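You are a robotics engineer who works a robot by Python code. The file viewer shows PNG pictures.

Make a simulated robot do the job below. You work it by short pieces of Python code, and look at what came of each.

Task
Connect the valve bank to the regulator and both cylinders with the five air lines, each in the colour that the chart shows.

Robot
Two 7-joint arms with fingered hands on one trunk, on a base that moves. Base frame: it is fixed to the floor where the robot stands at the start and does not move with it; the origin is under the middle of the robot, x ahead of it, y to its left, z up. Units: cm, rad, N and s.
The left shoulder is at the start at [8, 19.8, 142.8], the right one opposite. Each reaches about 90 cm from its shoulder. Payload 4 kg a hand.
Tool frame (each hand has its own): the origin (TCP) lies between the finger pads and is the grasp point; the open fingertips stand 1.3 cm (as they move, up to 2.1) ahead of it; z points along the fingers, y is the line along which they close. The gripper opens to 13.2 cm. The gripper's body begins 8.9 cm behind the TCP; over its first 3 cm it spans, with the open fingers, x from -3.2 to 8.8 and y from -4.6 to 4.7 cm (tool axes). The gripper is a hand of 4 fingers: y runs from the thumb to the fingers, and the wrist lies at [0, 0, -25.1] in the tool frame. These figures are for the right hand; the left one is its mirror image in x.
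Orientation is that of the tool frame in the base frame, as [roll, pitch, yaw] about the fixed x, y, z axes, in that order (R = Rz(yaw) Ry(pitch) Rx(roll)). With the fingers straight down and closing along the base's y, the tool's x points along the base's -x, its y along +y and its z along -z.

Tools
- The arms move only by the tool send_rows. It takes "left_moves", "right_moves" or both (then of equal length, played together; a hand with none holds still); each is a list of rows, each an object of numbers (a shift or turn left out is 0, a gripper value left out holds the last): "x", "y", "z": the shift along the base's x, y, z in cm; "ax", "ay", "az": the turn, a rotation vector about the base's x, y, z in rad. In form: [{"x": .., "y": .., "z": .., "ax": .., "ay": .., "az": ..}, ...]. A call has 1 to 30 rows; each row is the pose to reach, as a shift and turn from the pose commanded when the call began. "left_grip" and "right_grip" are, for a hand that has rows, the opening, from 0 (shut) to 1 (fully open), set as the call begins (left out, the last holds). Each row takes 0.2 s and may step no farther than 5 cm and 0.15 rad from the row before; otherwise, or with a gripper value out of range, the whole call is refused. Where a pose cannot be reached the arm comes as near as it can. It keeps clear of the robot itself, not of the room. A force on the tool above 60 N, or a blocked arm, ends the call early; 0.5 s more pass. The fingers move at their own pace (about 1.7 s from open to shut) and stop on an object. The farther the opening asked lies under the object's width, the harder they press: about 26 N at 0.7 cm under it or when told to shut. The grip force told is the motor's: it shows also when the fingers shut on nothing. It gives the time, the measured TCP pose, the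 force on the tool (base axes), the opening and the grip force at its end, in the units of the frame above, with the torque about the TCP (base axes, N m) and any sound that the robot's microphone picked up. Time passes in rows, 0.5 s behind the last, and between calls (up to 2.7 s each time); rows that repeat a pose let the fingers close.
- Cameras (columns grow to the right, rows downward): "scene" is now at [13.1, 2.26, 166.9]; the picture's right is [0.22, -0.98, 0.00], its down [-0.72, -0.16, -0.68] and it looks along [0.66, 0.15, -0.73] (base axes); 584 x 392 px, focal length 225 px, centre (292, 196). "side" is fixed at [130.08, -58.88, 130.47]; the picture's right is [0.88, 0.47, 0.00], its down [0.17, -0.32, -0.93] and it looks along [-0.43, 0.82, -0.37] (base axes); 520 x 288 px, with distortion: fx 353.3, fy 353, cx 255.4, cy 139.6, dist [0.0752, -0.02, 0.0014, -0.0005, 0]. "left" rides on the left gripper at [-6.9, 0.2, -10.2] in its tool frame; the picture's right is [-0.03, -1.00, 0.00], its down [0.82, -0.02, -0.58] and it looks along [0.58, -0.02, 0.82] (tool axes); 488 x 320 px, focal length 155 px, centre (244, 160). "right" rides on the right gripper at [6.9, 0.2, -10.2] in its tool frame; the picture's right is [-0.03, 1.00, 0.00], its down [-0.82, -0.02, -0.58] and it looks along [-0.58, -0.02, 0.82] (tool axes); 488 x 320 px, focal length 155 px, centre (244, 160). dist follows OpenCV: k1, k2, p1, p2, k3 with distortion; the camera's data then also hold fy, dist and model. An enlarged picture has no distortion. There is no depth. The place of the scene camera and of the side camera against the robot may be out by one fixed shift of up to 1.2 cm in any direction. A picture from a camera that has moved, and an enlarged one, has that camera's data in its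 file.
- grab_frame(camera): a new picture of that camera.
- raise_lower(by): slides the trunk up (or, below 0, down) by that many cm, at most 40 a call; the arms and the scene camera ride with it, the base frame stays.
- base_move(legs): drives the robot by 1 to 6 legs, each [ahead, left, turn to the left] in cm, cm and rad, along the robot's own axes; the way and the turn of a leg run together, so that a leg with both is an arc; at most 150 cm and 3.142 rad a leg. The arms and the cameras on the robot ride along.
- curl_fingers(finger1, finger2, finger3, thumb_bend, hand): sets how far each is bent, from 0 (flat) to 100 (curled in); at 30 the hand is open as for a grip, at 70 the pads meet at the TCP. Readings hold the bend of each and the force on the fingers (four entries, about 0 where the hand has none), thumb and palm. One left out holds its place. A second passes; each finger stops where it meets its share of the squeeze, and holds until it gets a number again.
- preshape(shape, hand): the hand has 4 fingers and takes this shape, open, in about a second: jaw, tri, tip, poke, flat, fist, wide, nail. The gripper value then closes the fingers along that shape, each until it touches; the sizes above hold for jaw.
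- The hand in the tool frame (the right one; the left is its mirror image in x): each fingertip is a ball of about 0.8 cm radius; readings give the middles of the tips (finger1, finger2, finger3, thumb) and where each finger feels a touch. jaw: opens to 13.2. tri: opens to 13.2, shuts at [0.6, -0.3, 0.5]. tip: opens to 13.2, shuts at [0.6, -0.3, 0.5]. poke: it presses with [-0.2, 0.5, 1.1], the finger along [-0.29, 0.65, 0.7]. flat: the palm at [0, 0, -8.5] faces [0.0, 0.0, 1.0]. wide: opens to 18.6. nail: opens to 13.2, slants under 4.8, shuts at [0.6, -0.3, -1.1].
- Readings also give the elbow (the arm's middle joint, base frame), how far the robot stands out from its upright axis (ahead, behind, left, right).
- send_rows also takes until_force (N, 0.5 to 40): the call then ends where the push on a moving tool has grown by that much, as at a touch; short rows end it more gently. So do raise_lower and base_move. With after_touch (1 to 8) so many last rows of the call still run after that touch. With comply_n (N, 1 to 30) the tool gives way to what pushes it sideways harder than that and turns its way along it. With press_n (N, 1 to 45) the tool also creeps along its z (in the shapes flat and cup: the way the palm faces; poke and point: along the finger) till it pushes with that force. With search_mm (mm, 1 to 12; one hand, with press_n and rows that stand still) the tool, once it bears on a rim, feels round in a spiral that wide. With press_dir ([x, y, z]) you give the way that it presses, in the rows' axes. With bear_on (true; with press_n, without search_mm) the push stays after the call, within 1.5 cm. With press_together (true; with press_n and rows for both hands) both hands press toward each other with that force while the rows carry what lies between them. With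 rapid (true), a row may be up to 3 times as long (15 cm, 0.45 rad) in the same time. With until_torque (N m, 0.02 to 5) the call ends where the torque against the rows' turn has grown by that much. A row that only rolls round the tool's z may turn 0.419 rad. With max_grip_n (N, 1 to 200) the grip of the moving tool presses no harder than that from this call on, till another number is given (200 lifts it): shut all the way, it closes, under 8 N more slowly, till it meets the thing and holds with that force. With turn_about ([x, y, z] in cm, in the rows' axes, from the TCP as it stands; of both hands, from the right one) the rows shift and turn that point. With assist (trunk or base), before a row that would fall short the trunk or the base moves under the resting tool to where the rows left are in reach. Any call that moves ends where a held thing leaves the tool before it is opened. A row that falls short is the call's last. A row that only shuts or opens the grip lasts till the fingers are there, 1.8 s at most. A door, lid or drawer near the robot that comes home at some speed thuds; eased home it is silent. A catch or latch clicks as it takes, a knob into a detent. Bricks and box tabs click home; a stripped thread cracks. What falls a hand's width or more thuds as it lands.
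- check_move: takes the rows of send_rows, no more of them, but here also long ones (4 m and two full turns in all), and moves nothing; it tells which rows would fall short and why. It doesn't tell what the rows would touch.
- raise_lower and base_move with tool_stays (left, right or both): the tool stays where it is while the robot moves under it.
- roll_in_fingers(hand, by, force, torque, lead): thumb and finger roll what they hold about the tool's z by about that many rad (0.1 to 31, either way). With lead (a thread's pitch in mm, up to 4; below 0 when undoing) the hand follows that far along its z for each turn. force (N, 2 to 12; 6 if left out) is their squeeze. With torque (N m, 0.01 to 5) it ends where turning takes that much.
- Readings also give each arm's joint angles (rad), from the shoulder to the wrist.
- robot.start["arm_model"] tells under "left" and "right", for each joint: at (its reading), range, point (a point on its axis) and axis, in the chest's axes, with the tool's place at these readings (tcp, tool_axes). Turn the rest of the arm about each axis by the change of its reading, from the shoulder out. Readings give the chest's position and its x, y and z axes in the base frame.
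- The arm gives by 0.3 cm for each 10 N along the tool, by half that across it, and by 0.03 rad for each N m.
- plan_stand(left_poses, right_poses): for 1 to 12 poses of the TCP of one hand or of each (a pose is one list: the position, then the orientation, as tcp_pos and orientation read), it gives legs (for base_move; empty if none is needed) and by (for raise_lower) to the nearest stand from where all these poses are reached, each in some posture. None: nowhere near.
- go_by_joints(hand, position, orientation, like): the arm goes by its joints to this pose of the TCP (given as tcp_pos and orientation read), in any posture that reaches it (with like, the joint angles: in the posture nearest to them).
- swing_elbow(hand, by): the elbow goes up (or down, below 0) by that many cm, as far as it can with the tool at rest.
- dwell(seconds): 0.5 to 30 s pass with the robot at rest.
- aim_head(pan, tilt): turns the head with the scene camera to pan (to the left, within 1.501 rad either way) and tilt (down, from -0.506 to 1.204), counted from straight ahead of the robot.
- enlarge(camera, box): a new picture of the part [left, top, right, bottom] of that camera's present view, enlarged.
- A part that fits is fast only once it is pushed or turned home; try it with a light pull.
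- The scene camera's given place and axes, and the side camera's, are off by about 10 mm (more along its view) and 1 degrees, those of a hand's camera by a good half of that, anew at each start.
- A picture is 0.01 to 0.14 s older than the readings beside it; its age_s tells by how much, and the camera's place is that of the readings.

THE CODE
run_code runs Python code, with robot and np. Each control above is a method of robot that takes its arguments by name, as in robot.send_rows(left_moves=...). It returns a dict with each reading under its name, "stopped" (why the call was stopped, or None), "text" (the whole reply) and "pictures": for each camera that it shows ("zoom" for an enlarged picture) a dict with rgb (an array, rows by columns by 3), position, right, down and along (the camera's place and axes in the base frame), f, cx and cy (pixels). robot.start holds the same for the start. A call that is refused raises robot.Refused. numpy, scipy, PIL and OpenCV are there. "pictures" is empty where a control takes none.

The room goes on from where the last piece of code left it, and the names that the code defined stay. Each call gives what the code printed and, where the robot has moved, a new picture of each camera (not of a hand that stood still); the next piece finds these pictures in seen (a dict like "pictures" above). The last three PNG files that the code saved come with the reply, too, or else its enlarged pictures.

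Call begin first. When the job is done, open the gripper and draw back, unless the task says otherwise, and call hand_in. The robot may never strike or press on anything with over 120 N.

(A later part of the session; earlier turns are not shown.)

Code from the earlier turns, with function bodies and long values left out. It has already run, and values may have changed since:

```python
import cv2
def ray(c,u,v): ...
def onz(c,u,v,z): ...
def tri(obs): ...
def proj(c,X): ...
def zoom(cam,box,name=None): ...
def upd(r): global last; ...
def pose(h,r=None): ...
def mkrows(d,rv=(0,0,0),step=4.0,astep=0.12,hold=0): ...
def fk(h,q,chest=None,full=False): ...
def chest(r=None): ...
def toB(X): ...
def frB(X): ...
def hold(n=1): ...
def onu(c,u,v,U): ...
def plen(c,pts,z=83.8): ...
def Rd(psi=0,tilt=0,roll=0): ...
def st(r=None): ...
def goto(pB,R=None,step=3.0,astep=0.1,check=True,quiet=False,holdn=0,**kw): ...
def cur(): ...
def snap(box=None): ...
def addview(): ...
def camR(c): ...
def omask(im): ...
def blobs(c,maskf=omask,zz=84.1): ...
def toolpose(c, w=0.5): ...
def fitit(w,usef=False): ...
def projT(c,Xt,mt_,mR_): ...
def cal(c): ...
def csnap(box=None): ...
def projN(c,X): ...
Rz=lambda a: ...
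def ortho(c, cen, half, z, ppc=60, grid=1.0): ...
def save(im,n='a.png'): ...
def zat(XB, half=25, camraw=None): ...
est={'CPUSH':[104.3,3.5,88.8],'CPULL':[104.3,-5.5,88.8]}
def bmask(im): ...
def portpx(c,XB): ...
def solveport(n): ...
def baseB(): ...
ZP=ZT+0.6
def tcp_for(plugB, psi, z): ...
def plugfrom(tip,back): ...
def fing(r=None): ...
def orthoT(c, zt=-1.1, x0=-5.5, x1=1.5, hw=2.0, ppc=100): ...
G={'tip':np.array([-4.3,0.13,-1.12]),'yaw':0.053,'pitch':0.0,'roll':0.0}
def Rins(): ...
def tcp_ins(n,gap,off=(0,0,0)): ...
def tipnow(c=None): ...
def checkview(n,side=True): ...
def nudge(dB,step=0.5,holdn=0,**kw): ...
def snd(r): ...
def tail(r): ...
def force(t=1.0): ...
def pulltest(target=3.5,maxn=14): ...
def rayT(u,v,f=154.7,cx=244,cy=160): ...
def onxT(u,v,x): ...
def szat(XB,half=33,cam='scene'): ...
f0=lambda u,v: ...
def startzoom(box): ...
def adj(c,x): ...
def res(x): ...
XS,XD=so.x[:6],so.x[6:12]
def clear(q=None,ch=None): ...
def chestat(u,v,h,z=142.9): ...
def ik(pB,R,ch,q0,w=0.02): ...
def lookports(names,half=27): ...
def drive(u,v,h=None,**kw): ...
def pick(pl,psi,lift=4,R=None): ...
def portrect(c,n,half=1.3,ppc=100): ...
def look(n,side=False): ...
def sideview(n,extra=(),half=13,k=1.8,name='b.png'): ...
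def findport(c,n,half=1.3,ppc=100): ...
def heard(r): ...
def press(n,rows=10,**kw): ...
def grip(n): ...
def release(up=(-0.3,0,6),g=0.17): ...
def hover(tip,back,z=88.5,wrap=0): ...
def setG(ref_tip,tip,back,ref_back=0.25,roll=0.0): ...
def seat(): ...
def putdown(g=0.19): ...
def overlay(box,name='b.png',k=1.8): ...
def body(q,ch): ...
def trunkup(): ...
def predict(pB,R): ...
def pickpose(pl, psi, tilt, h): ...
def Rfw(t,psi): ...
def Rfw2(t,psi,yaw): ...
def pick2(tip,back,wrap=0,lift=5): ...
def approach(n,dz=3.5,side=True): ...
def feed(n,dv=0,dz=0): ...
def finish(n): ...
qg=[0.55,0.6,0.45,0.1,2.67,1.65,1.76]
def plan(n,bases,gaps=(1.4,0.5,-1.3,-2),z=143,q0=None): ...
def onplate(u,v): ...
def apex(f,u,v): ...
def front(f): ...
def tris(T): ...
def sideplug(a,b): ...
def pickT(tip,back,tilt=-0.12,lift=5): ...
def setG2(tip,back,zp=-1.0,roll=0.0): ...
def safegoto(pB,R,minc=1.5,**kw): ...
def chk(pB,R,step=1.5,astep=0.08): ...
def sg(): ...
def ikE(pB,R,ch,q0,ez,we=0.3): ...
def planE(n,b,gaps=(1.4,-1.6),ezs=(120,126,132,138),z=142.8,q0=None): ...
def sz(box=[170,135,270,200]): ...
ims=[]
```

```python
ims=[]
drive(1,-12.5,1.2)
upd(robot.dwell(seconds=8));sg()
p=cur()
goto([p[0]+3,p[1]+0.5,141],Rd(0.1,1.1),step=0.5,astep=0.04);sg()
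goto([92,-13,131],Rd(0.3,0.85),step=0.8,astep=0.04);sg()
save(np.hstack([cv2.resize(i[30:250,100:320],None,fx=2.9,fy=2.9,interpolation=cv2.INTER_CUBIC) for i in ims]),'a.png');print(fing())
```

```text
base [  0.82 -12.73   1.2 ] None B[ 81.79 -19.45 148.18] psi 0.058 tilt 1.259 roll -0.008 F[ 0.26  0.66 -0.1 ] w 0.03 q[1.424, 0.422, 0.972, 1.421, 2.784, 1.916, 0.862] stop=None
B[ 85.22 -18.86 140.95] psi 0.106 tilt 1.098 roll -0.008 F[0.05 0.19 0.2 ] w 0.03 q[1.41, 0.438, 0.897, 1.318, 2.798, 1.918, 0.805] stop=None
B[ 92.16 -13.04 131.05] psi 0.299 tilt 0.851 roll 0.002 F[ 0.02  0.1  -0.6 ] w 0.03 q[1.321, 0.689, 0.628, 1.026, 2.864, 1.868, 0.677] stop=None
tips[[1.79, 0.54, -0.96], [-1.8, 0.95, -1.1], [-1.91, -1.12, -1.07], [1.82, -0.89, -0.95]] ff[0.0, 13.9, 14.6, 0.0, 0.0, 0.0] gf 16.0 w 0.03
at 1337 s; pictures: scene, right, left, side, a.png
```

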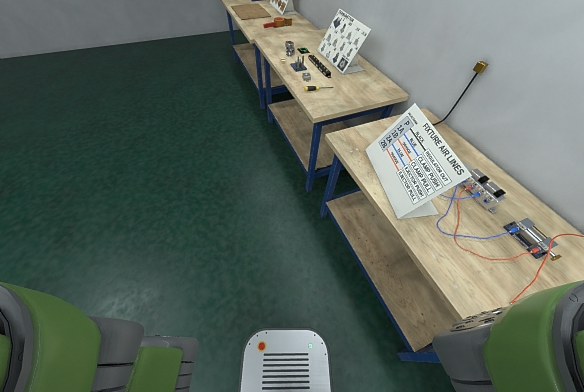

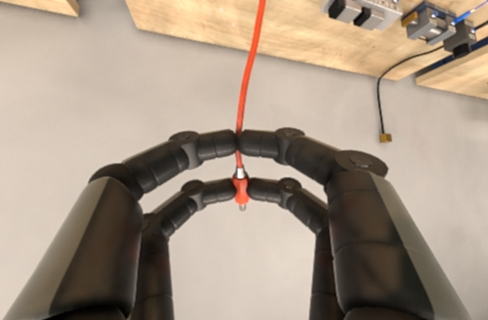

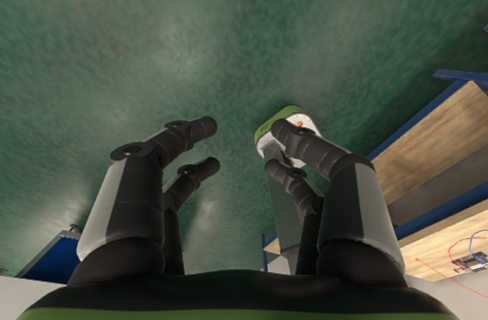

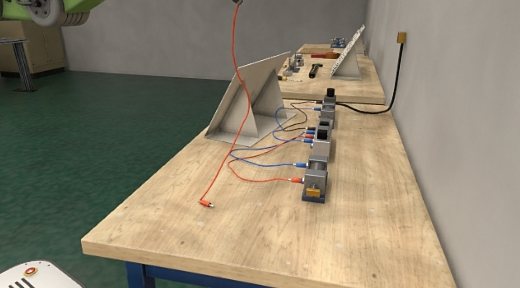

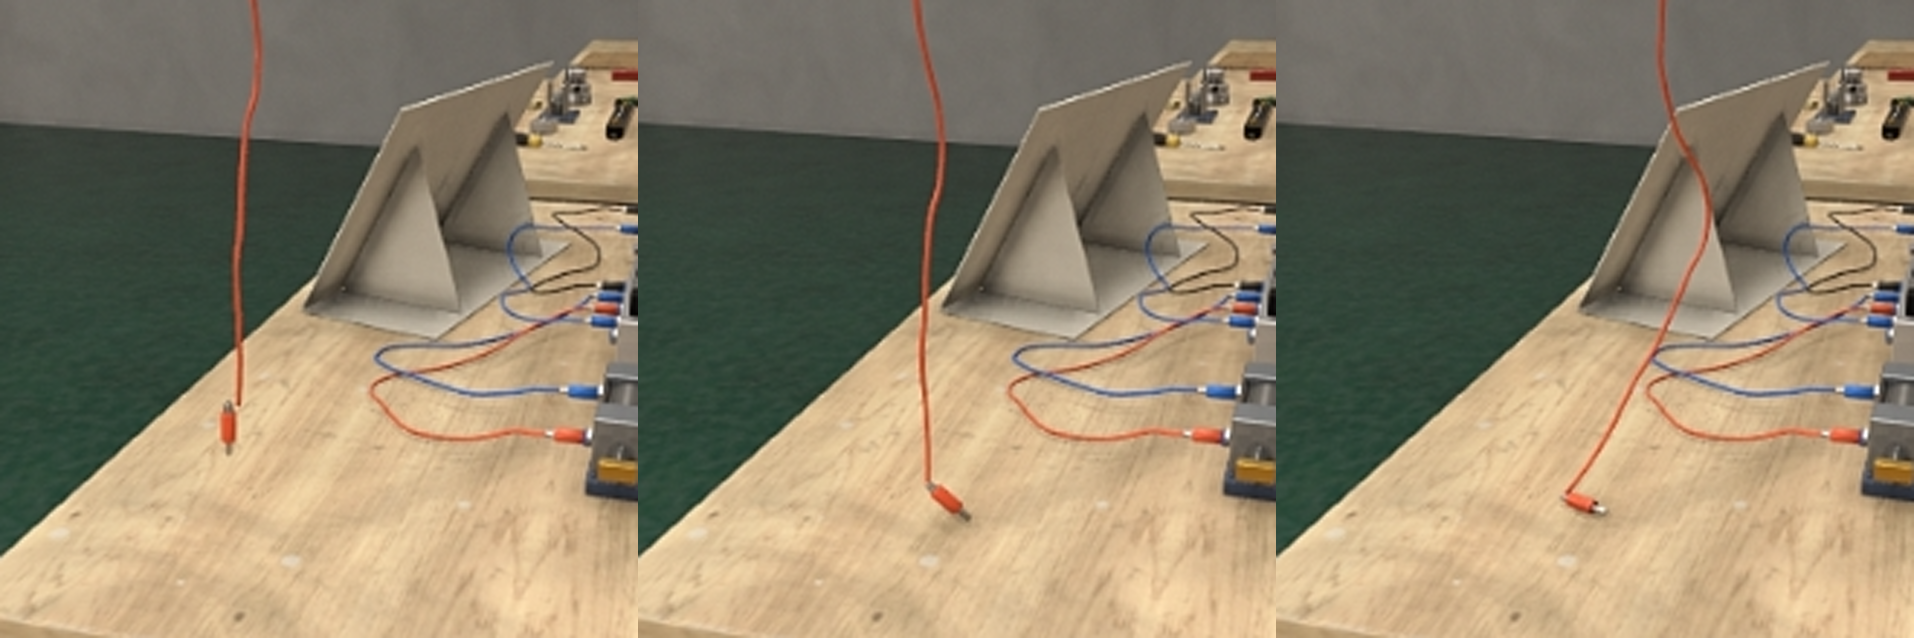

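```python
ims=[]
def sz2(): ims.append(zoom('side',[160,160,250,230])['rgb'])
goto([85,-19.5,140],Rd(0.1,1.1),step=0.8,astep=0.04)
goto([81,-22,142.6],Rd(0.1,1.1),step=0.3,astep=0.04);upd(robot.dwell(seconds=2));sz2()
goto([85,-20.5,141.6],Rd(0.1,1.1),step=0.25,astep=0.04);sz2()
goto([89,-18.5,139],Rd(0.15,1.05),step=0.3,astep=0.04);sz2()
save(cv2.resize(np.hstack(ims),None,fx=1.25,fy=1.25,interpolation=cv2.INTER_CUBIC),'a.png');print(fing())
```

```text
B[ 84.76 -19.7  140.12] psi 0.101 tilt 1.095 roll 0.003 F[ 0.63  1.39 -0.1 ] w 0.03 q[1.433, 0.443, 0.833, 1.389, 2.812, 1.944, 0.787] stop=None
B[ 81.21 -21.81 142.56] psi 0.085 tilt 1.106 roll 0.012 F[ 0.41  0.01 -0.3 ] w 0.03 q[1.508, 0.417, 0.916, 1.435, 2.801, 2.084, 0.723] stop=None
B[ 84.9  -20.68 141.63] psi 0.098 tilt 1.100 roll -0.001 F[ 0.   0.  -0.1] w 0.03 q[1.457, 0.489, 0.834, 1.36, 2.82, 1.963, 0.773] stop=None
B[ 89.02 -18.3  138.87] psi 0.161 tilt 1.047 roll -0.007 F[ 0.07  0.29 -0.4 ] w 0.03 q[1.403, 0.583, 0.738, 1.236, 2.855, 1.869, 0.777] stop=None
tips[[1.79, 0.54, -0.96], [-1.8, 0.95, -1.1], [-1.91, -1.12, -1.07], [1.82, -0.89, -0.95]] ff[0.1, 13.9, 14.6, 0.0, 0.0, 0.0] gf 16.3 w 0.03
at 1355 s; pictures: scene, right, side, a.png
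```

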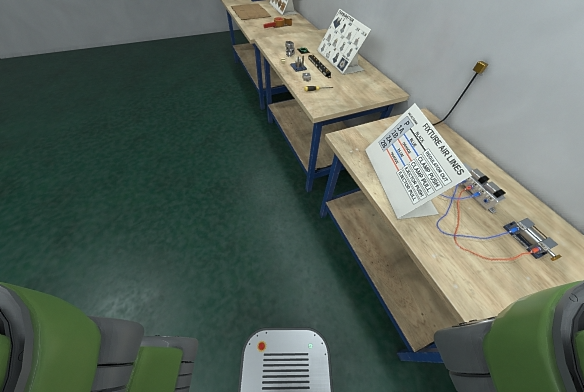

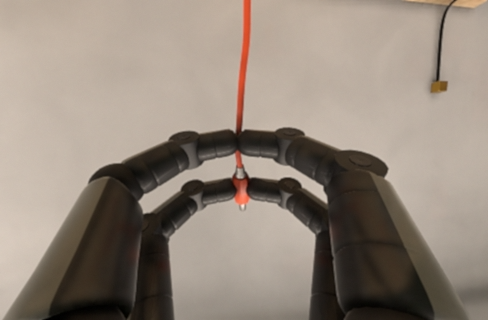

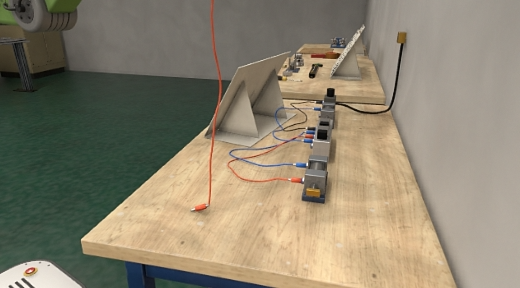

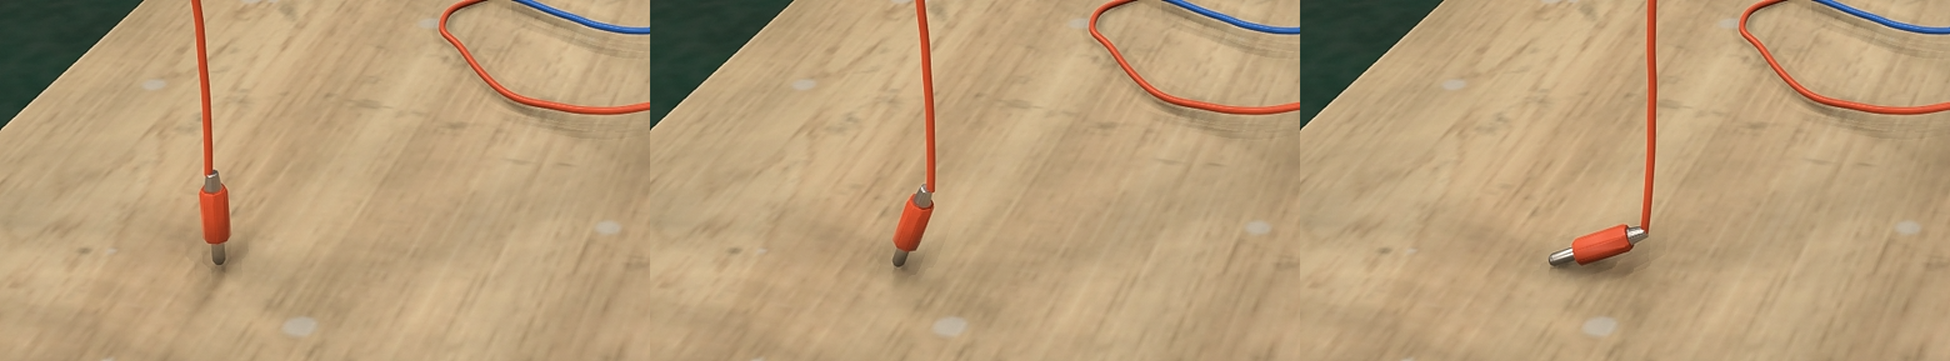

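```python
ims=[]
drive(10,-14,1.2,tool_stays='right')
goto([97,-13,131],Rd(0.3,0.82),step=0.6,astep=0.04);sg()
drive(22,-17,1.2,tool_stays='right')
goto([101,-1,117],Rd(0.7,0.5),step=0.8,astep=0.04);sg()
drive(35.5,-16,1.2,tool_stays='right')
goto([100,11,104],Rd(0.6,0.15),step=0.8,astep=0.04);sg()
save(np.hstack([cv2.resize(i[50:270,130:350],None,fx=2.9,fy=2.9,interpolation=cv2.INTER_CUBIC) for i in ims]),'a.png');print(fing(),clear())
upd(robot.dwell(seconds=0.5))
c=csnap([199,150,289,235]);save(orthoT(c,-1.0,x0=-6.5),'c.png')
```

```text
base [  9.75 -13.67   1.2 ] None B[ 88.92 -18.32 138.9 ] psi 0.165 tilt 1.049 roll -0.009 F[0.38 0.32 1.  ] w 0.03 q[1.415, 0.3, 0.941, 1.508, 2.733, 2.135, 0.686] stop=None
B[ 96.94 -13.07 131.02] psi 0.307 tilt 0.822 roll -0.005 F[ 0.33 -0.79 -0.3 ] w 0.03 q[1.297, 0.557, 0.735, 1.147, 2.756, 2.028, 0.634] stop=None
base [ 22.18 -17.09   1.19] None B[ 96.95 -13.05 131.07] psi 0.307 tilt 0.819 roll 0.000 F[-0.52  0.43  0.2 ] w 0.03 q[1.248, 0.127, 1.038, 1.499, 2.513, 2.381, 0.51] stop=None
B[100.96  -0.83 116.86] psi 0.699 tilt 0.499 roll -0.003 F[-0.88  0.2   0.4 ] w 0.03 q[1.033, 0.368, 0.759, 1.103, 2.597, 2.232, 0.349] stop=None
base [ 35.46 -16.26   1.2 ] None B[101.21  -1.06 116.8 ] psi 0.693 tilt 0.500 roll 0.003 F[-0.03  0.31 -0.3 ] w 0.03 q[1.019, -0.171, 1.086, 1.491, 2.379, 2.546, 0.194] stop=None
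B[100.06  11.14 104.15] psi 0.596 tilt 0.149 roll 0.003 F[-0.38 -0.73  0.1 ] w 0.03 q[0.66, 0.157, 0.75, 1.129, 2.229, 2.419, 0.6] stop=None
tips[[1.79, 0.54, -0.96], [-1.8, 0.95, -1.1], [-1.91, -1.12, -1.07], [1.82, -0.89, -0.95]] ff[0.0, 14.0, 14.6, 0.0, 0.1, 0.0] gf 16.0 w 0.03 (15.2, 'f1')
at 1381 s; pictures: scene, right, left, side, a.png, c.png
```

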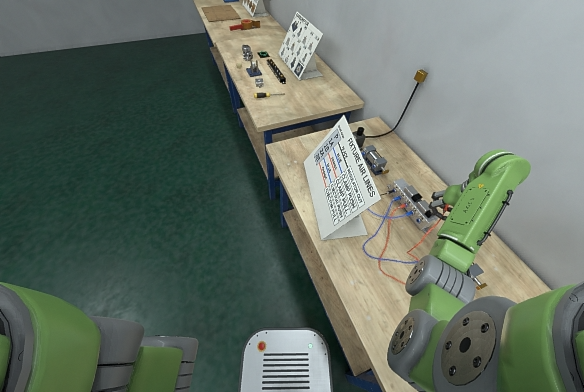

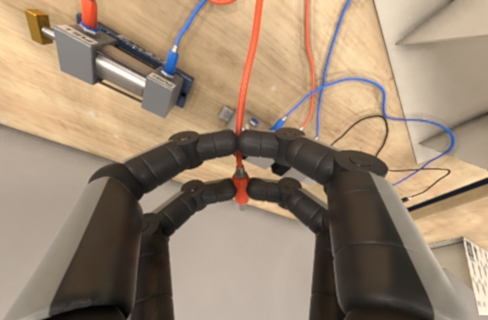

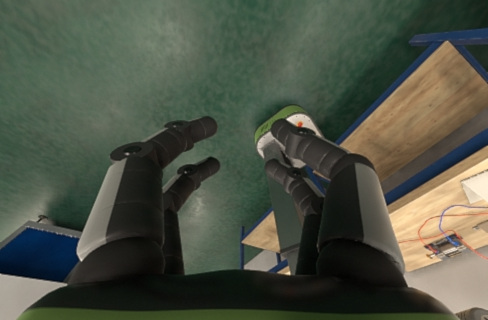

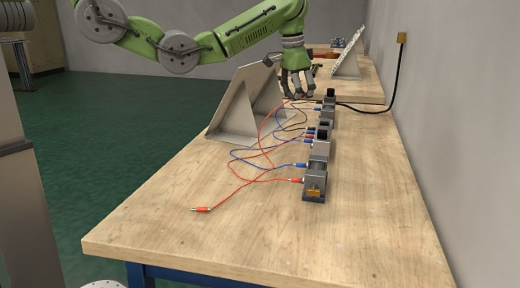

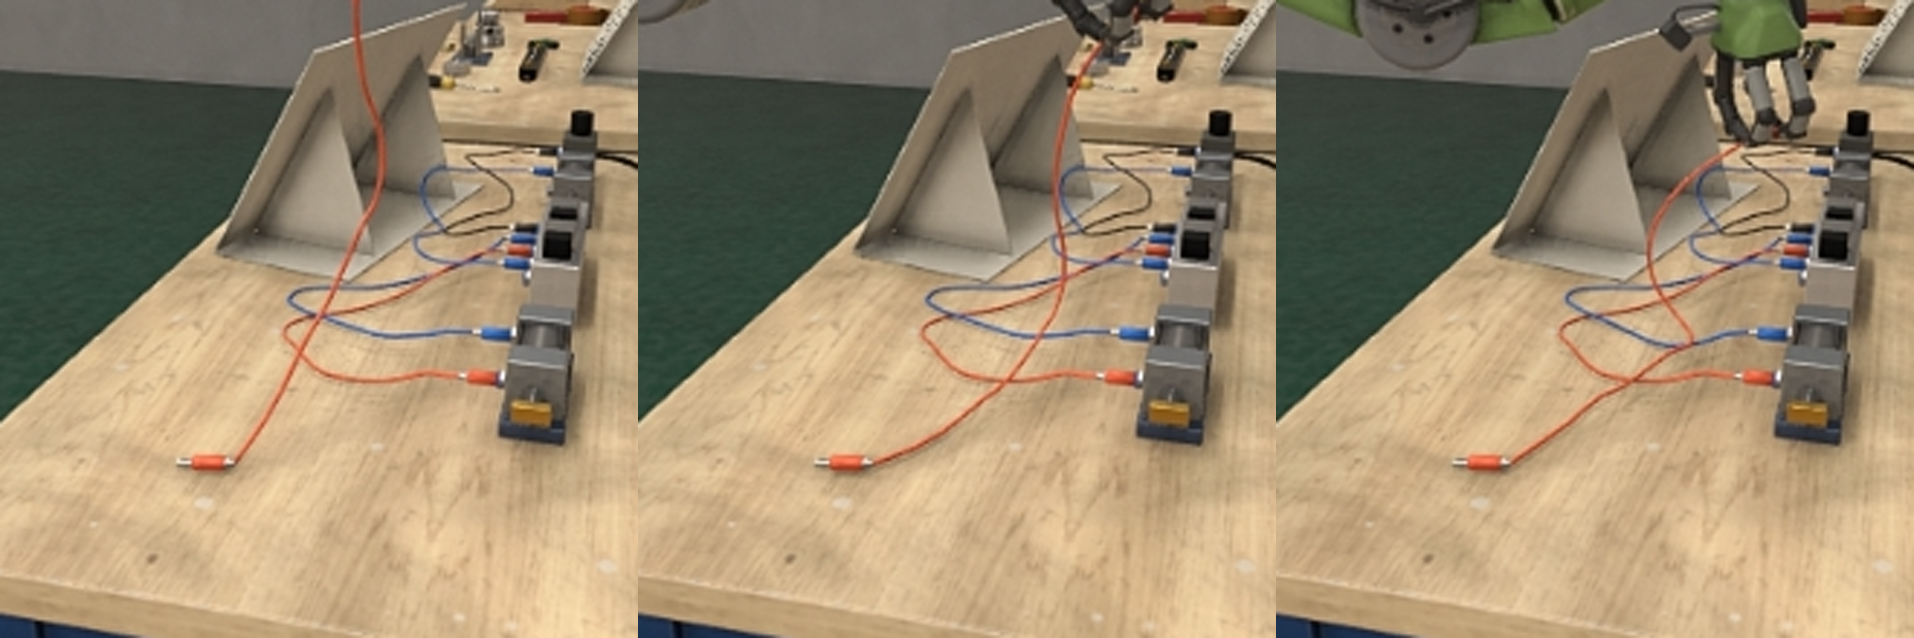

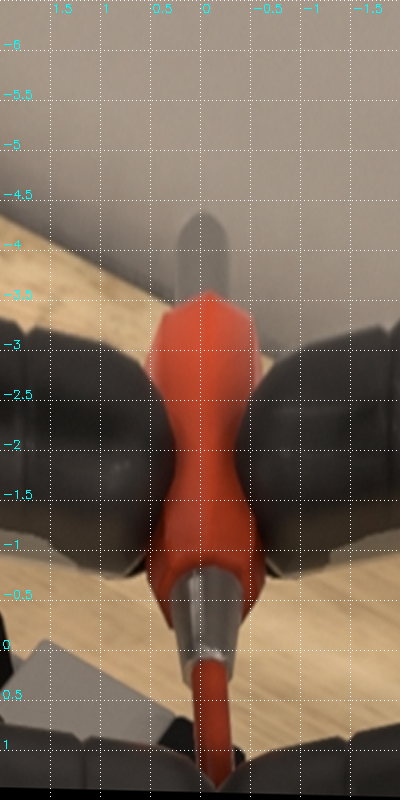

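```python
setG2((-4.4,-0.02),(0.13,-0.08),-0.78,roll=0.26)
for v in (-20,-16,-12): planE('2B',(36,v,1.2),ezs=(112,118,124))
chk(list(tcp_ins('2B',1.4,(0,0,5))),Rins());chk(list(tcp_ins('2B',1.4)),Rins());chk(list(tcp_ins('2B',-1.8)),Rins())
```

```text
{'tip': array([-4.54, -0.03, -0.74]), 'yaw': 0.013014945167974426, 'pitch': -0.014525675656634518, 'roll': 0.26} s 2.710662368818998
2B (36, -20, 1.2)
    1.4 ["e0.03 el115 (11.7, 'f2')", "e0.03 el115 (11.7, 'f2')", "e0.11 el116 (11.7, 'f2')"] [ 0.56  0.53 -0.01  1.04  2.83  1.67  1.69]
    -1.6 ["e0.72 el117 (14.4, 'f2')", "e0.72 el117 (14.4, 'f2')", "e0.72 el117 (14.4, 'f2')"] [ 0.58  0.72 -0.21  0.99  2.83  1.62  1.69]
2B (36, -16, 1.2)
    1.4 ["e0.01 el114 (11.7, 'f2')", "e0.03 el115 (11.7, 'f2')", "e0.11 el115 (11.7, 'f2')"] [0.63 0.28 0.36 0.92 2.83 1.7  1.61]
    -1.6 ["e0.14 el115 (14.5, 'f2')", "e0.14 el116 (14.5, 'f2')", "e0.15 el116 (14.5, 'f2')"] [ 0.66  0.64 -0.21  1.13  2.83  1.7   1.58]
2B (36, -12, 1.2)
    1.4 ["e0.00 el113 (11.7, 'f2')", "e0.03 el115 (11.7, 'f2')", "e0.11 el115 (11.7, 'f2')"] [0.7  0.13 0.55 0.88 2.83 1.72 1.53]
    -1.6 ["e0.01 el114 (13.9, 'fore')", "e0.03 el115 (13.9, 'fore')", "e0.10 el115 (13.8, 'fore')"] [0.73 0.34 0.28 0.94 2.83 1.73 1.5 ]
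[np.float64(97.96410296542649), np.float64(16.3954583217794), np.float64(92.21360969088558)] every row is in reach
[np.float64(97.96410296542649), np.float64(16.3954583217794), np.float64(87.21360969088558)] every row is in reach
[np.float64(101.16378937054859), np.float64(16.440256858327075), np.float64(87.21360969088558)] every row is in reach
at 1381 s; pictures: scene, side
```

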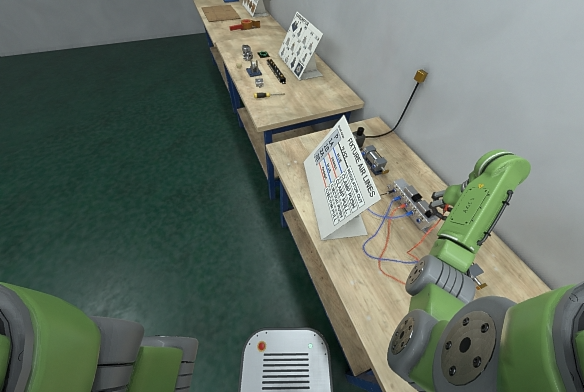

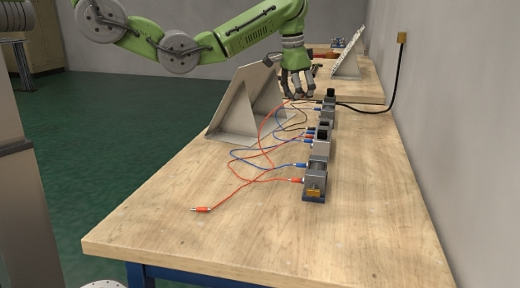

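```python
planE('2B',(35.5,-16.2,1.2),ezs=(106,110,114),z=137)
upd(robot.raise_lower(by=-6,tool_stays='right'));print(st())
safegoto(tcp_ins('2B',1.5,(0,-0.8,7)),Rins(),step=1.0,astep=0.06)
safegoto(tcp_ins('2B',1.4,(0,0,2.5)),Rins(),step=0.6,until_force=3)
safegoto(tcp_ins('2B',1.4),Rins(),step=0.4,until_force=3)
e=look('2B');sideview('2B',[(tipnow(),(255,255,0))],half=16)
c=csnap([199,150,289,235]);save(orthoT(c,-1.0,x0=-6.5),'c.png')
```

```text
2B (35.5, -16.2, 1.2)
    1.4 ["e0.01 el108 (11.7, 'f2')", "e0.00 el110 (11.7, 'f2')", "e0.00 el114 (11.7, 'f2')"] [0.63 0.12 0.86 0.63 2.81 1.75 1.59]
    -1.6 ["e0.02 el110 (14.5, 'f2')", "e0.00 el110 (14.5, 'f2')", "e0.00 el114 (14.5, 'f2')"] [0.66 0.29 0.65 0.66 2.81 1.76 1.56]
B[ 99.98  11.11 104.28] psi 0.599 tilt 0.149 roll -0.001 F[-0.1   0.02 -0.9 ] w 0.03 q[0.656, 0.175, 0.819, 1.124, 2.101, 2.581, 0.473] stop=None
B[97.95 15.86 94.02] psi -0.000 tilt 0.012 roll 0.260 F[-0.43 -0.52 -0.2 ] w 0.03 q[0.66, 0.281, 0.368, 1.257, 2.594, 2.185, 1.401] stop=None
   clear (11.8, 'cam') (11.9, 'cam') 139.06
B[97.88 16.19 89.83] psi -0.000 tilt 0.012 roll 0.260 F[0.69 0.76 0.4 ] w 0.03 q[0.651, 0.304, 0.281, 1.208, 2.69, 2.012, 1.484] stop=None
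   clear (12.8, 'f2') (12.9, 'cam') 139.06
B[98.05 16.21 87.14] psi -0.006 tilt 0.010 roll 0.257 F[ 0.07 -0.12  0.  ] w 0.03 q[0.651, 0.328, 0.227, 1.159, 2.742, 1.902, 1.534] stop=None
   clear (11.7, 'f2') (11.9, 'f2') 139.06
port seen [103.9   16.32  87.98] q 0.89 tip [102.68  16.04  87.95] gap 1.22 err v -0.28 z -0.03 (11.9, 'f2')
port px [550.87 259.39] px per cm u,v,z [[52.6, 5.0], [5.8, -19.4], [2.9, -48.4]]
at 1392 s; pictures: scene, right, left, side, a.png, b.png, c.png
```

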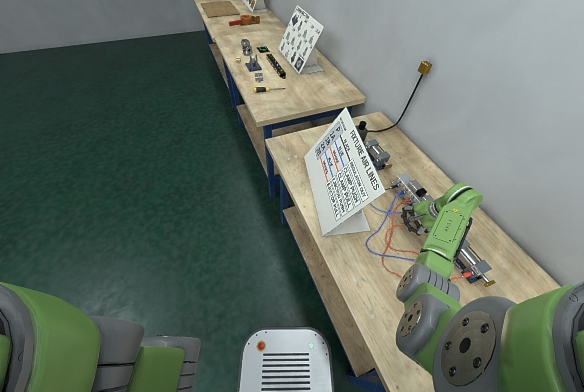

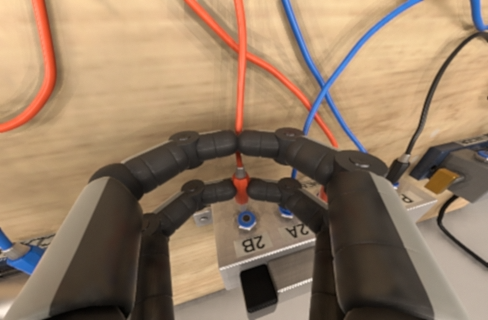

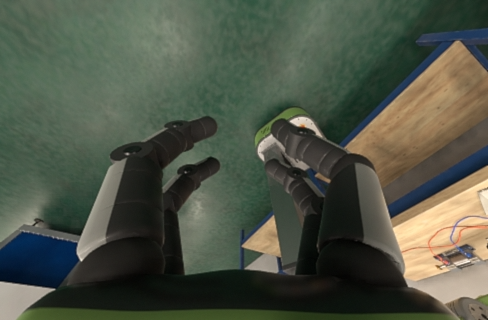

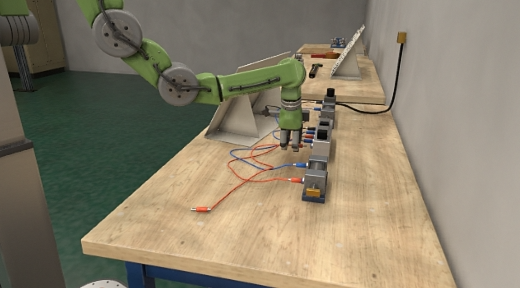

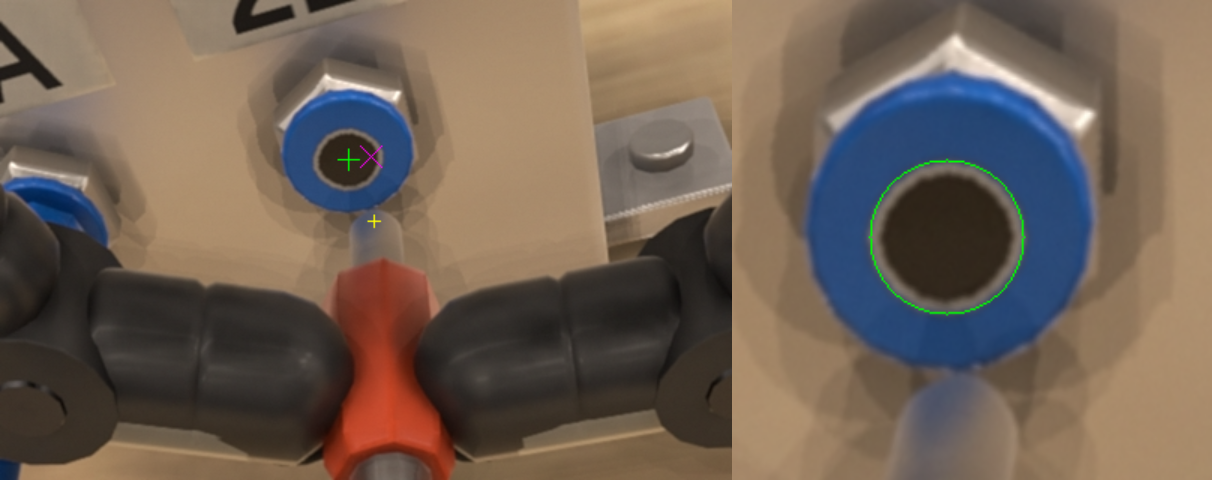

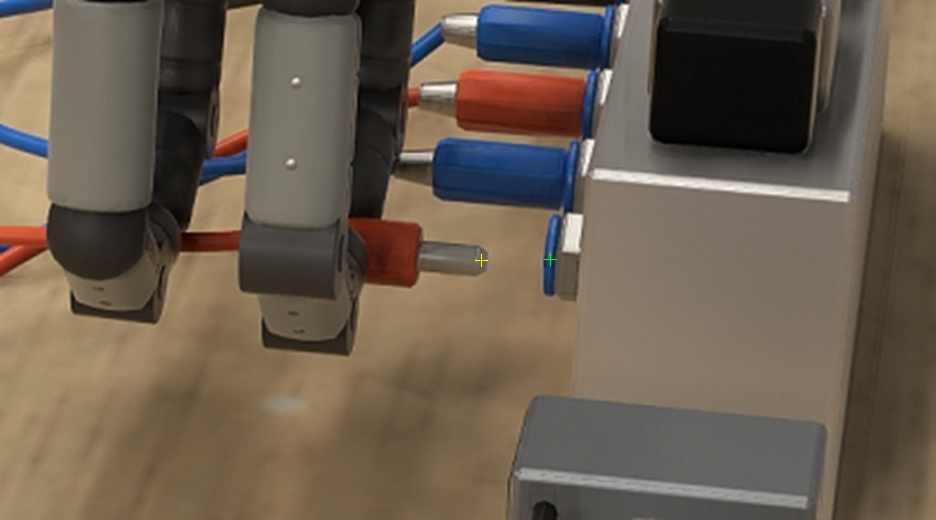

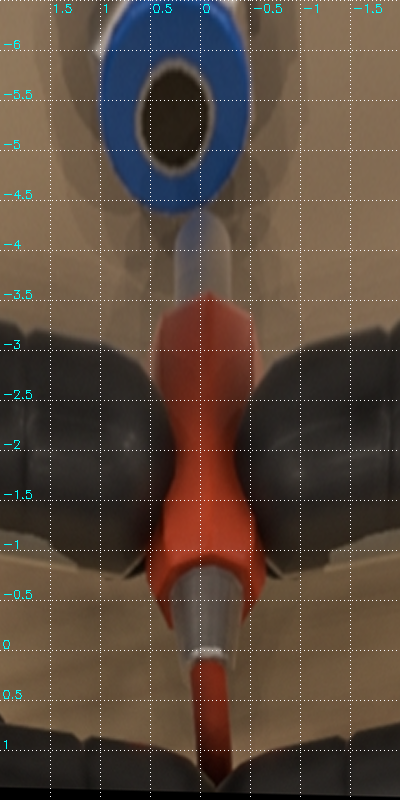

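```python
est['2B']=np.array([103.75,16.3,88.07])
nudge([0.8,0.27,0.13],step=0.15,until_force=3)
e=look('2B');sideview('2B',[(tipnow(),(255,255,0))],half=10)
```

```text
B[98.76 16.51 87.27] psi -0.006 tilt 0.012 roll 0.257 F[ 1.04  0.07 -0.3 ] w 0.03 q[0.654, 0.363, 0.215, 1.124, 2.752, 1.885, 1.534] stop=None
port seen [103.75  16.32  88.07] q 0.86 tip [103.36  16.3   88.07] gap 0.39 err v -0.02 z -0.01 (12.6, 'f2')
port px [599.62 260.32] px per cm u,v,z [[84.2, 8.0], [9.4, -31.0], [4.6, -77.5]]
at 1394 s; pictures: scene, right, side, a.png, b.png
```

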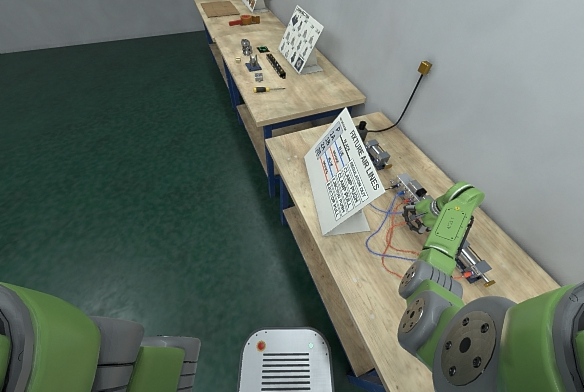

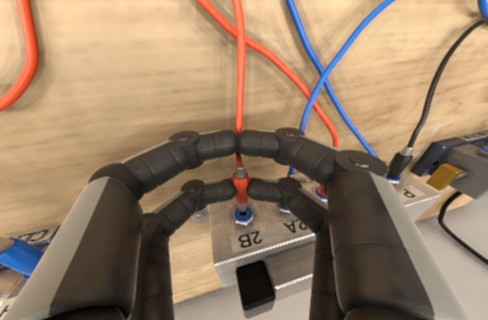

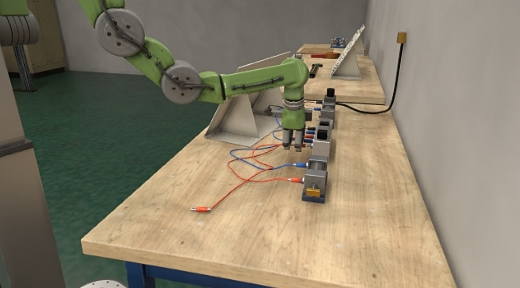

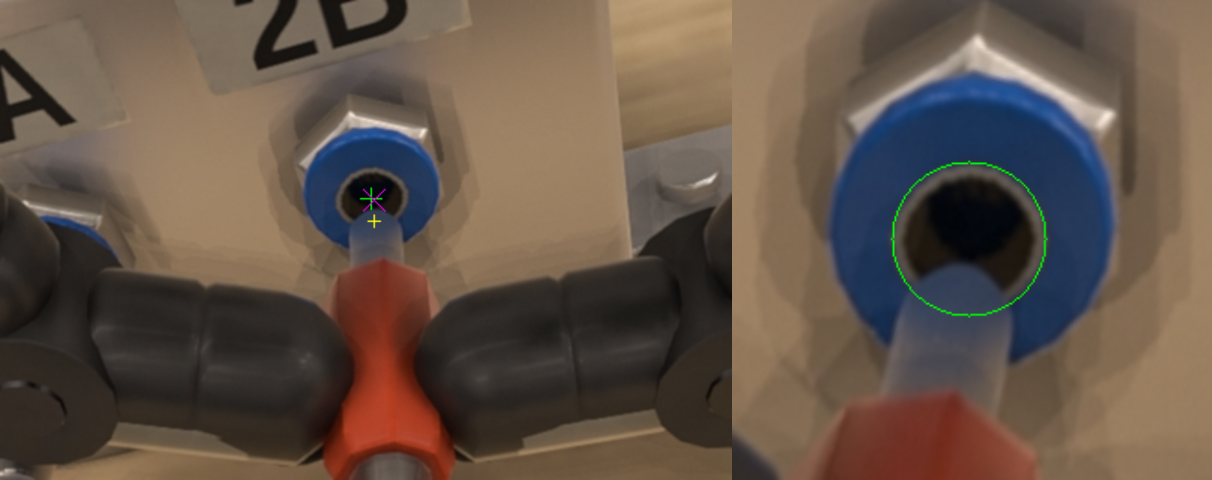

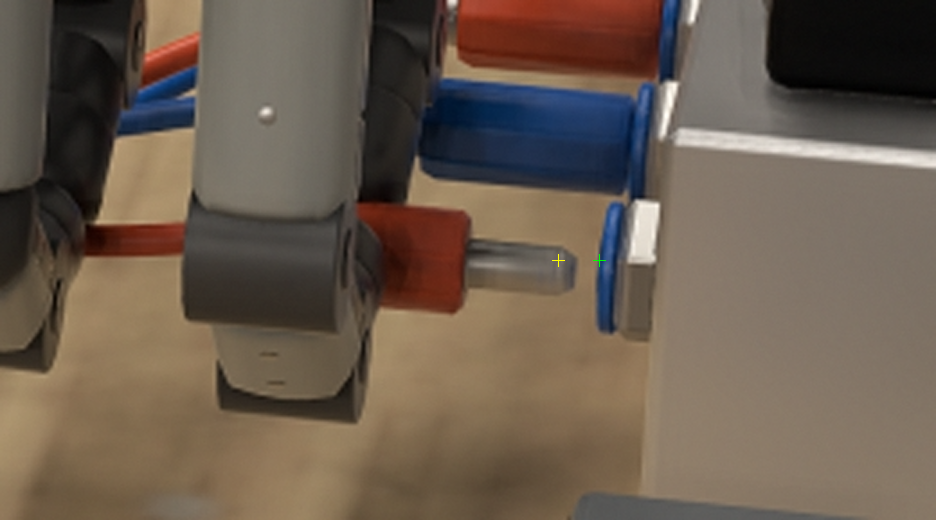

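```python
nudge([0.2,0.035,0.06],step=0.1,until_force=3)
d=feed('2B',0.0,0.0);print(d,clear());sideview('2B',[(tipnow(),(255,255,0))],half=10)
```

```text
B[99.05 16.71 87.28] psi -0.008 tilt 0.012 roll 0.260 F[-0.26 -0.66  0.8 ] w 0.03 q[0.654, 0.374, 0.213, 1.114, 2.752, 1.883, 1.536] stop=None
B[99.56 16.56 87.39] psi -0.008 tilt 0.012 roll 0.260 F[-2.07  0.38 -0.2 ] w 0.03 q[0.661, 0.387, 0.208, 1.098, 2.756, 1.878, 1.529] stop=stopped in row 9 (right hand): the force on the tool changed by as much as was asked; the commanded pose now lies on the row's line, as far along as the tool got
port seen [103.75  16.27  88.06] q 0.70 tip [104.12  16.25  88.21] gap -0.37 err v -0.01 z 0.14 (13.3, 'f2')
F [-2.28  0.3  -0.13]
0.36968015338871396 (13.3, 'f2')
port px [599.62 260.32] px per cm u,v,z [[84.2, 8.0], [9.4, -31.0], [4.6, -77.5]]
at 1398 s; pictures: scene, right, side, a.png, b.png
```

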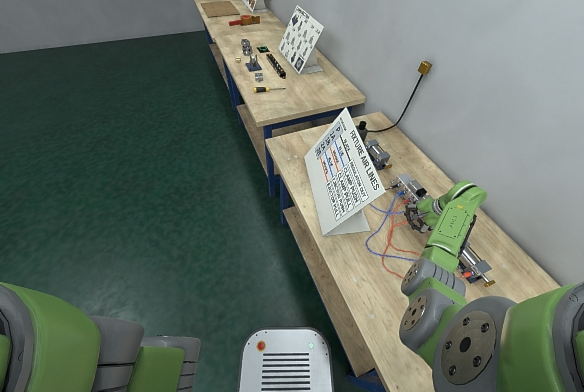

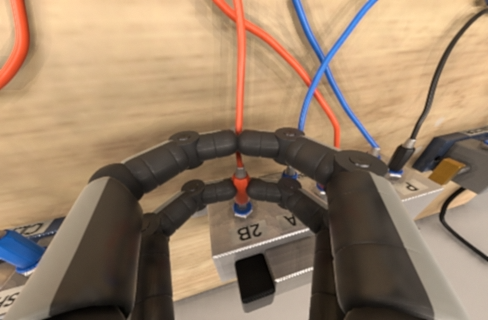

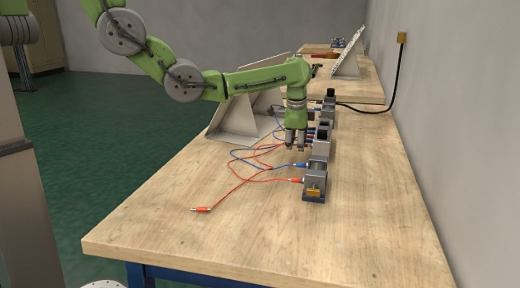

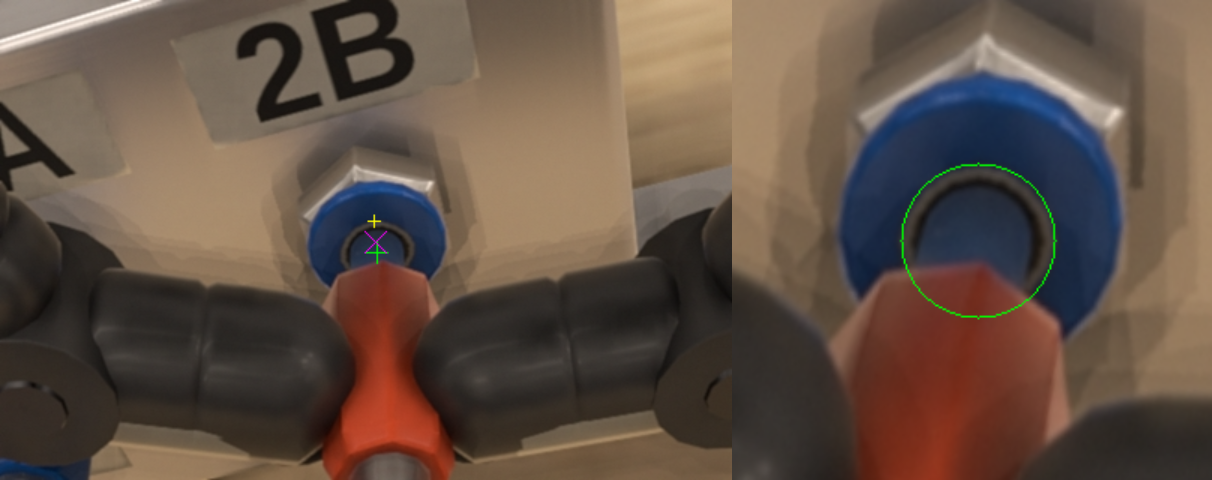

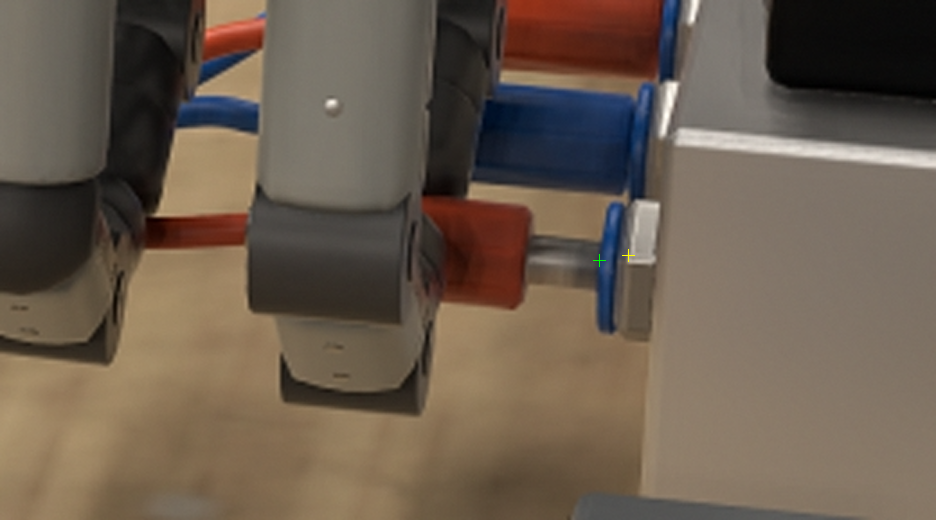

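```python
ok=finish('2B');print(ok)
```

```text
tips[[1.79, 0.54, -0.96], [-1.8, 0.95, -1.1], [-1.91, -1.12, -1.07], [1.82, -0.89, -0.95]] ff[0.0, 14.3, 15.4, 0.0, 0.0, 0.0] gf 16.1 w 0.03
press 8 B[99.9  16.49 87.38] psi -0.011 tilt 0.010 roll 0.256 F[-6.36  0.04 -0.8 ] w 0.03 q[0.667, 0.407, 0.199, 1.079, 2.761, 1.869, 1.529] stop=None [] tip [104.43  16.22  88.13]
tips[[1.79, 0.54, -0.96], [-1.8, 0.95, -1.1], [-1.91, -1.12, -1.07], [1.82, -0.89, -0.95]] ff[0.0, 20.4, 22.3, 0.0, 0.0, 0.1] gf 24.2 w 0.03
press 18 B[100.67  16.62  87.36] psi -0.009 tilt 0.008 roll 0.258 F[-17.93  -1.18   0.5 ] w 0.03 q[0.675, 0.447, 0.18, 1.035, 2.777, 1.845, 1.529] stop=None ['heard: snap'] tip [105.2   16.35  88.1 ]
snap True (14.4, 'f2')
pull [(-0.0, -12.9), (-0.0, -9.3), (-0.01, -3.4), (-0.03, -0.2), (-0.03, 2.2), (-0.05, 3.7)] [ 3.68 -0.79  0.42]
B[100.63  16.6   87.41] psi -0.008 tilt 0.012 roll 0.259 F[ 2.91 -1.19 -0.2 ] w 0.03 q[0.67, 0.421, 0.195, 1.065, 2.766, 1.861, 1.529] stop=None
B[100.45  16.63  87.46] psi -0.007 tilt 0.011 roll 0.259 F[-0.07  0.12  0.2 ] w 2.19 q[0.67, 0.419, 0.195, 1.065, 2.765, 1.862, 1.527] stop=None tips[[1.73, 1.9, -1.06], [-1.81, 1.99, -1.12], [-1.77, -1.89, -0.99], [1.84, -1.9, -1.14]] ff[0.1, 0.0, 0.0, 0.1, 0.0, 0.0] gf 0.0 w 2.19
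B[100.54  15.18  92.71] psi -0.008 tilt 0.013 roll 0.259 F[-0.22  0.36  0.7 ] w 2.19 q[0.695, 0.356, 0.318, 1.169, 2.644, 2.1, 1.415] stop=None
(14.5, 'cam')
port px [550.85 259.5 ] px per cm u,v,z [[52.5, 5.0], [5.9, -19.3], [2.9, -48.3]]
True
at 1412 s; pictures: scene, right, side, b.png
```

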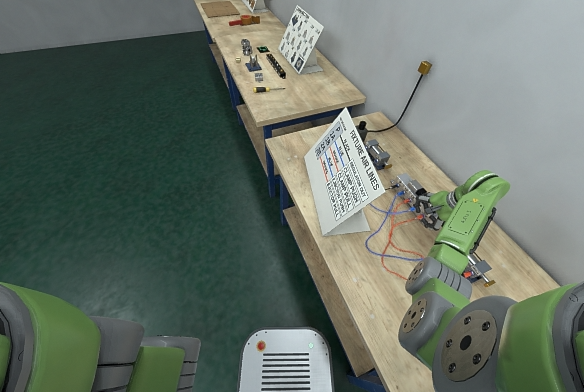

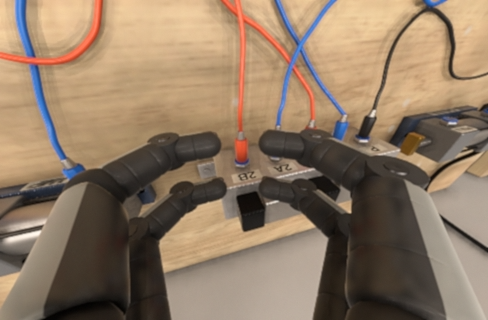

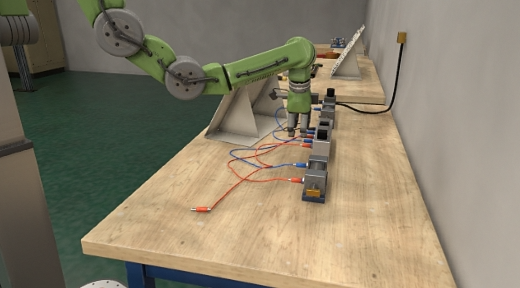

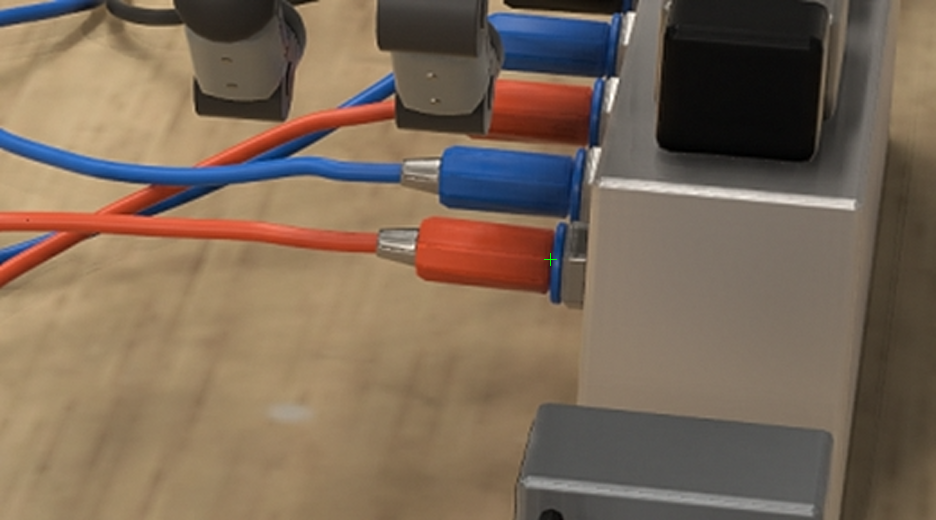

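```python
safegoto([97,8,103],Rd(0.3,0,0),step=1.5,astep=0.08)
z=adj(zoom('side',[175,190,235,225]),XD)
save(ortho(z,np.array([83,-18]),6,ZP,50),'b.png')
Gs=dict(G)
for pit in (0.1,0.2,0.3):
    G.update(tip=np.array([-4.4,0,-1.0-2.6*np.sin(pit)]),yaw=0,pitch=pit,roll=0.0);print('pitch',pit)
    for v in (13,17,21,25): planE('EPULL',(36.9,v,1.2),ezs=(124,132),q0=qg)
G.update(Gs)
```

```text
B[ 96.92   7.84 102.92] psi 0.302 tilt -0.001 roll 0.002 F[0.23 0.56 0.6 ] w 2.18 q[0.679, 0.077, 0.923, 1.021, 1.974, 2.724, 0.625] stop=None
   clear (14.7, 'f1') (14.8, 'f1') 140.75
pitch 0.1
EPULL (36.9, 13, 1.2)
    1.4 ["e0.00 el124 (2.2, 'fore')", "e0.02 el126 (3.3, 'fore')"] [0.5  0.66 0.49 0.06 2.75 1.55 1.78]
    -1.6 ["e0.03 el125 (3.5, 'elbow')", "e0.08 el129 (6.4, 'fore')"] [ 0.54  1.15 -0.21  0.16  2.81  1.4   1.79]
EPULL (36.9, 17, 1.2)
    1.4 ["e0.00 el124 (1.9, 'fore')", "e0.02 el125 (2.3, 'fore')"] [0.56 0.43 0.76 0.06 2.72 1.61 1.7 ]
    -1.6 ["e0.00 el124 (2.6, 'elbow')", "e0.02 el126 (4.1, 'elbow')"] [0.6  0.66 0.49 0.06 2.74 1.55 1.69]
EPULL (36.9, 21, 1.2)
    1.4 ["e0.00 el124 (1.5, 'fore')", "e0.01 el124 (1.7, 'fore')"] [0.63 0.27 0.95 0.06 2.7  1.64 1.62]
    -1.6 ["e0.00 el124 (2.3, 'elbow')", "e0.02 el125 (3.0, 'elbow')"] [0.66 0.46 0.74 0.06 2.71 1.61 1.61]
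EPULL (36.9, 25, 1.2)
    1.4 ["e0.00 el124 (1.2, 'fore')", "e0.01 el124 (1.3, 'fore')"] [0.7  0.14 1.09 0.06 2.69 1.66 1.55]
    -1.6 ["e0.00 el124 (2.1, 'elbow')", "e0.01 el124 (2.4, 'elbow')"] [0.73 0.31 0.9  0.06 2.69 1.64 1.53]
pitch 0.2
EPULL (36.9, 13, 1.2)
    1.4 ["e0.00 el124 (2.7, 'elbow')", "e0.06 el129 (5.3, 'f2')"] [ 0.53  1.07 -0.05  0.06  2.83  1.49  1.74]
    -1.6 ["e1.07 el127 (5.4, 'elbow')", "e1.07 el127 (5.7, 'elbow')"] [ 0.56  1.09 -0.21  0.31  2.8   1.56  1.7 ]
EPULL (36.9, 17, 1.2)
    1.4 ["e0.00 el124 (2.4, 'elbow')", "e0.02 el126 (3.6, 'elbow')"] [0.59 0.61 0.55 0.06 2.75 1.67 1.63]
    -1.6 ["e0.00 el124 (3.5, 'elbow')", "e0.05 el130 (7.6, 'f2')"] [ 0.62  1.18 -0.21  0.1   2.83  1.47  1.67]
EPULL (36.9, 21, 1.2)
    1.4 ["e0.00 el124 (2.2, 'elbow')", "e0.01 el125 (2.7, 'elbow')"] [0.65 0.42 0.78 0.06 2.71 1.73 1.55]
    -1.6 ["e0.00 el124 (3.1, 'elbow')", "e0.02 el126 (4.5, 'elbow')"] [0.68 0.65 0.5  0.06 2.73 1.67 1.55]
EPULL (36.9, 25, 1.2)
    1.4 ["e0.00 el124 (1.9, 'fore')", "e0.01 el124 (2.1, 'fore')"] [0.72 0.28 0.94 0.06 2.68 1.76 1.47]
    -1.6 ["e0.00 el124 (2.7, 'elbow')", "e0.02 el125 (3.4, 'elbow')"] [0.75 0.48 0.71 0.06 2.7  1.72 1.46]
pitch 0.3
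EPULL (36.9, 13, 1.2)
    1.4 ["e0.87 el126 (5.0, 'elbow')", "e0.87 el127 (5.4, 'elbow')"] [ 0.56  1.09 -0.21  0.3   2.81  1.67  1.65]
    -1.6 ["e2.25 el127 (5.9, 'elbow')", "e2.25 el127 (6.1, 'elbow')"] [ 0.58  1.09 -0.21  0.32  2.82  1.63  1.64]
EPULL (36.9, 17, 1.2)
    1.4 ["e0.00 el124 (3.2, 'elbow')", "e0.07 el128 (5.5, 'f2')"] [0.61 0.93 0.13 0.06 2.8  1.66 1.59]
    -1.6 ["e0.99 el127 (5.8, 'elbow')", "e0.99 el127 (6.1, 'elbow')"] [ 0.64  1.09 -0.21  0.3   2.78  1.68  1.57]
EPULL (36.9, 21, 1.2)
    1.4 ["e0.00 el124 (2.7, 'elbow')", "e0.02 el126 (3.8, 'elbow')"] [0.68 0.61 0.54 0.06 2.73 1.79 1.49]
    -1.6 ["e0.00 el124 (4.2, 'elbow')", "e0.07 el129 (7.8, 'elbow')"] [ 0.7   1.16 -0.21  0.13  2.8   1.6   1.53]
EPULL (36.9, 25, 1.2)
    1.4 ["e0.00 el124 (2.4, 'elbow')", "e0.01 el125 (2.8, 'elbow')"] [0.74 0.44 0.74 0.06 2.68 1.84 1.41]
    -1.6 ["e0.00 el124 (3.6, 'elbow')", "e0.03 el126 (5.1, 'elbow')"] [0.77 0.7  0.43 0.06 2.71 1.78 1.41]
at 1415 s; pictures: scene, right, side, b.png
```

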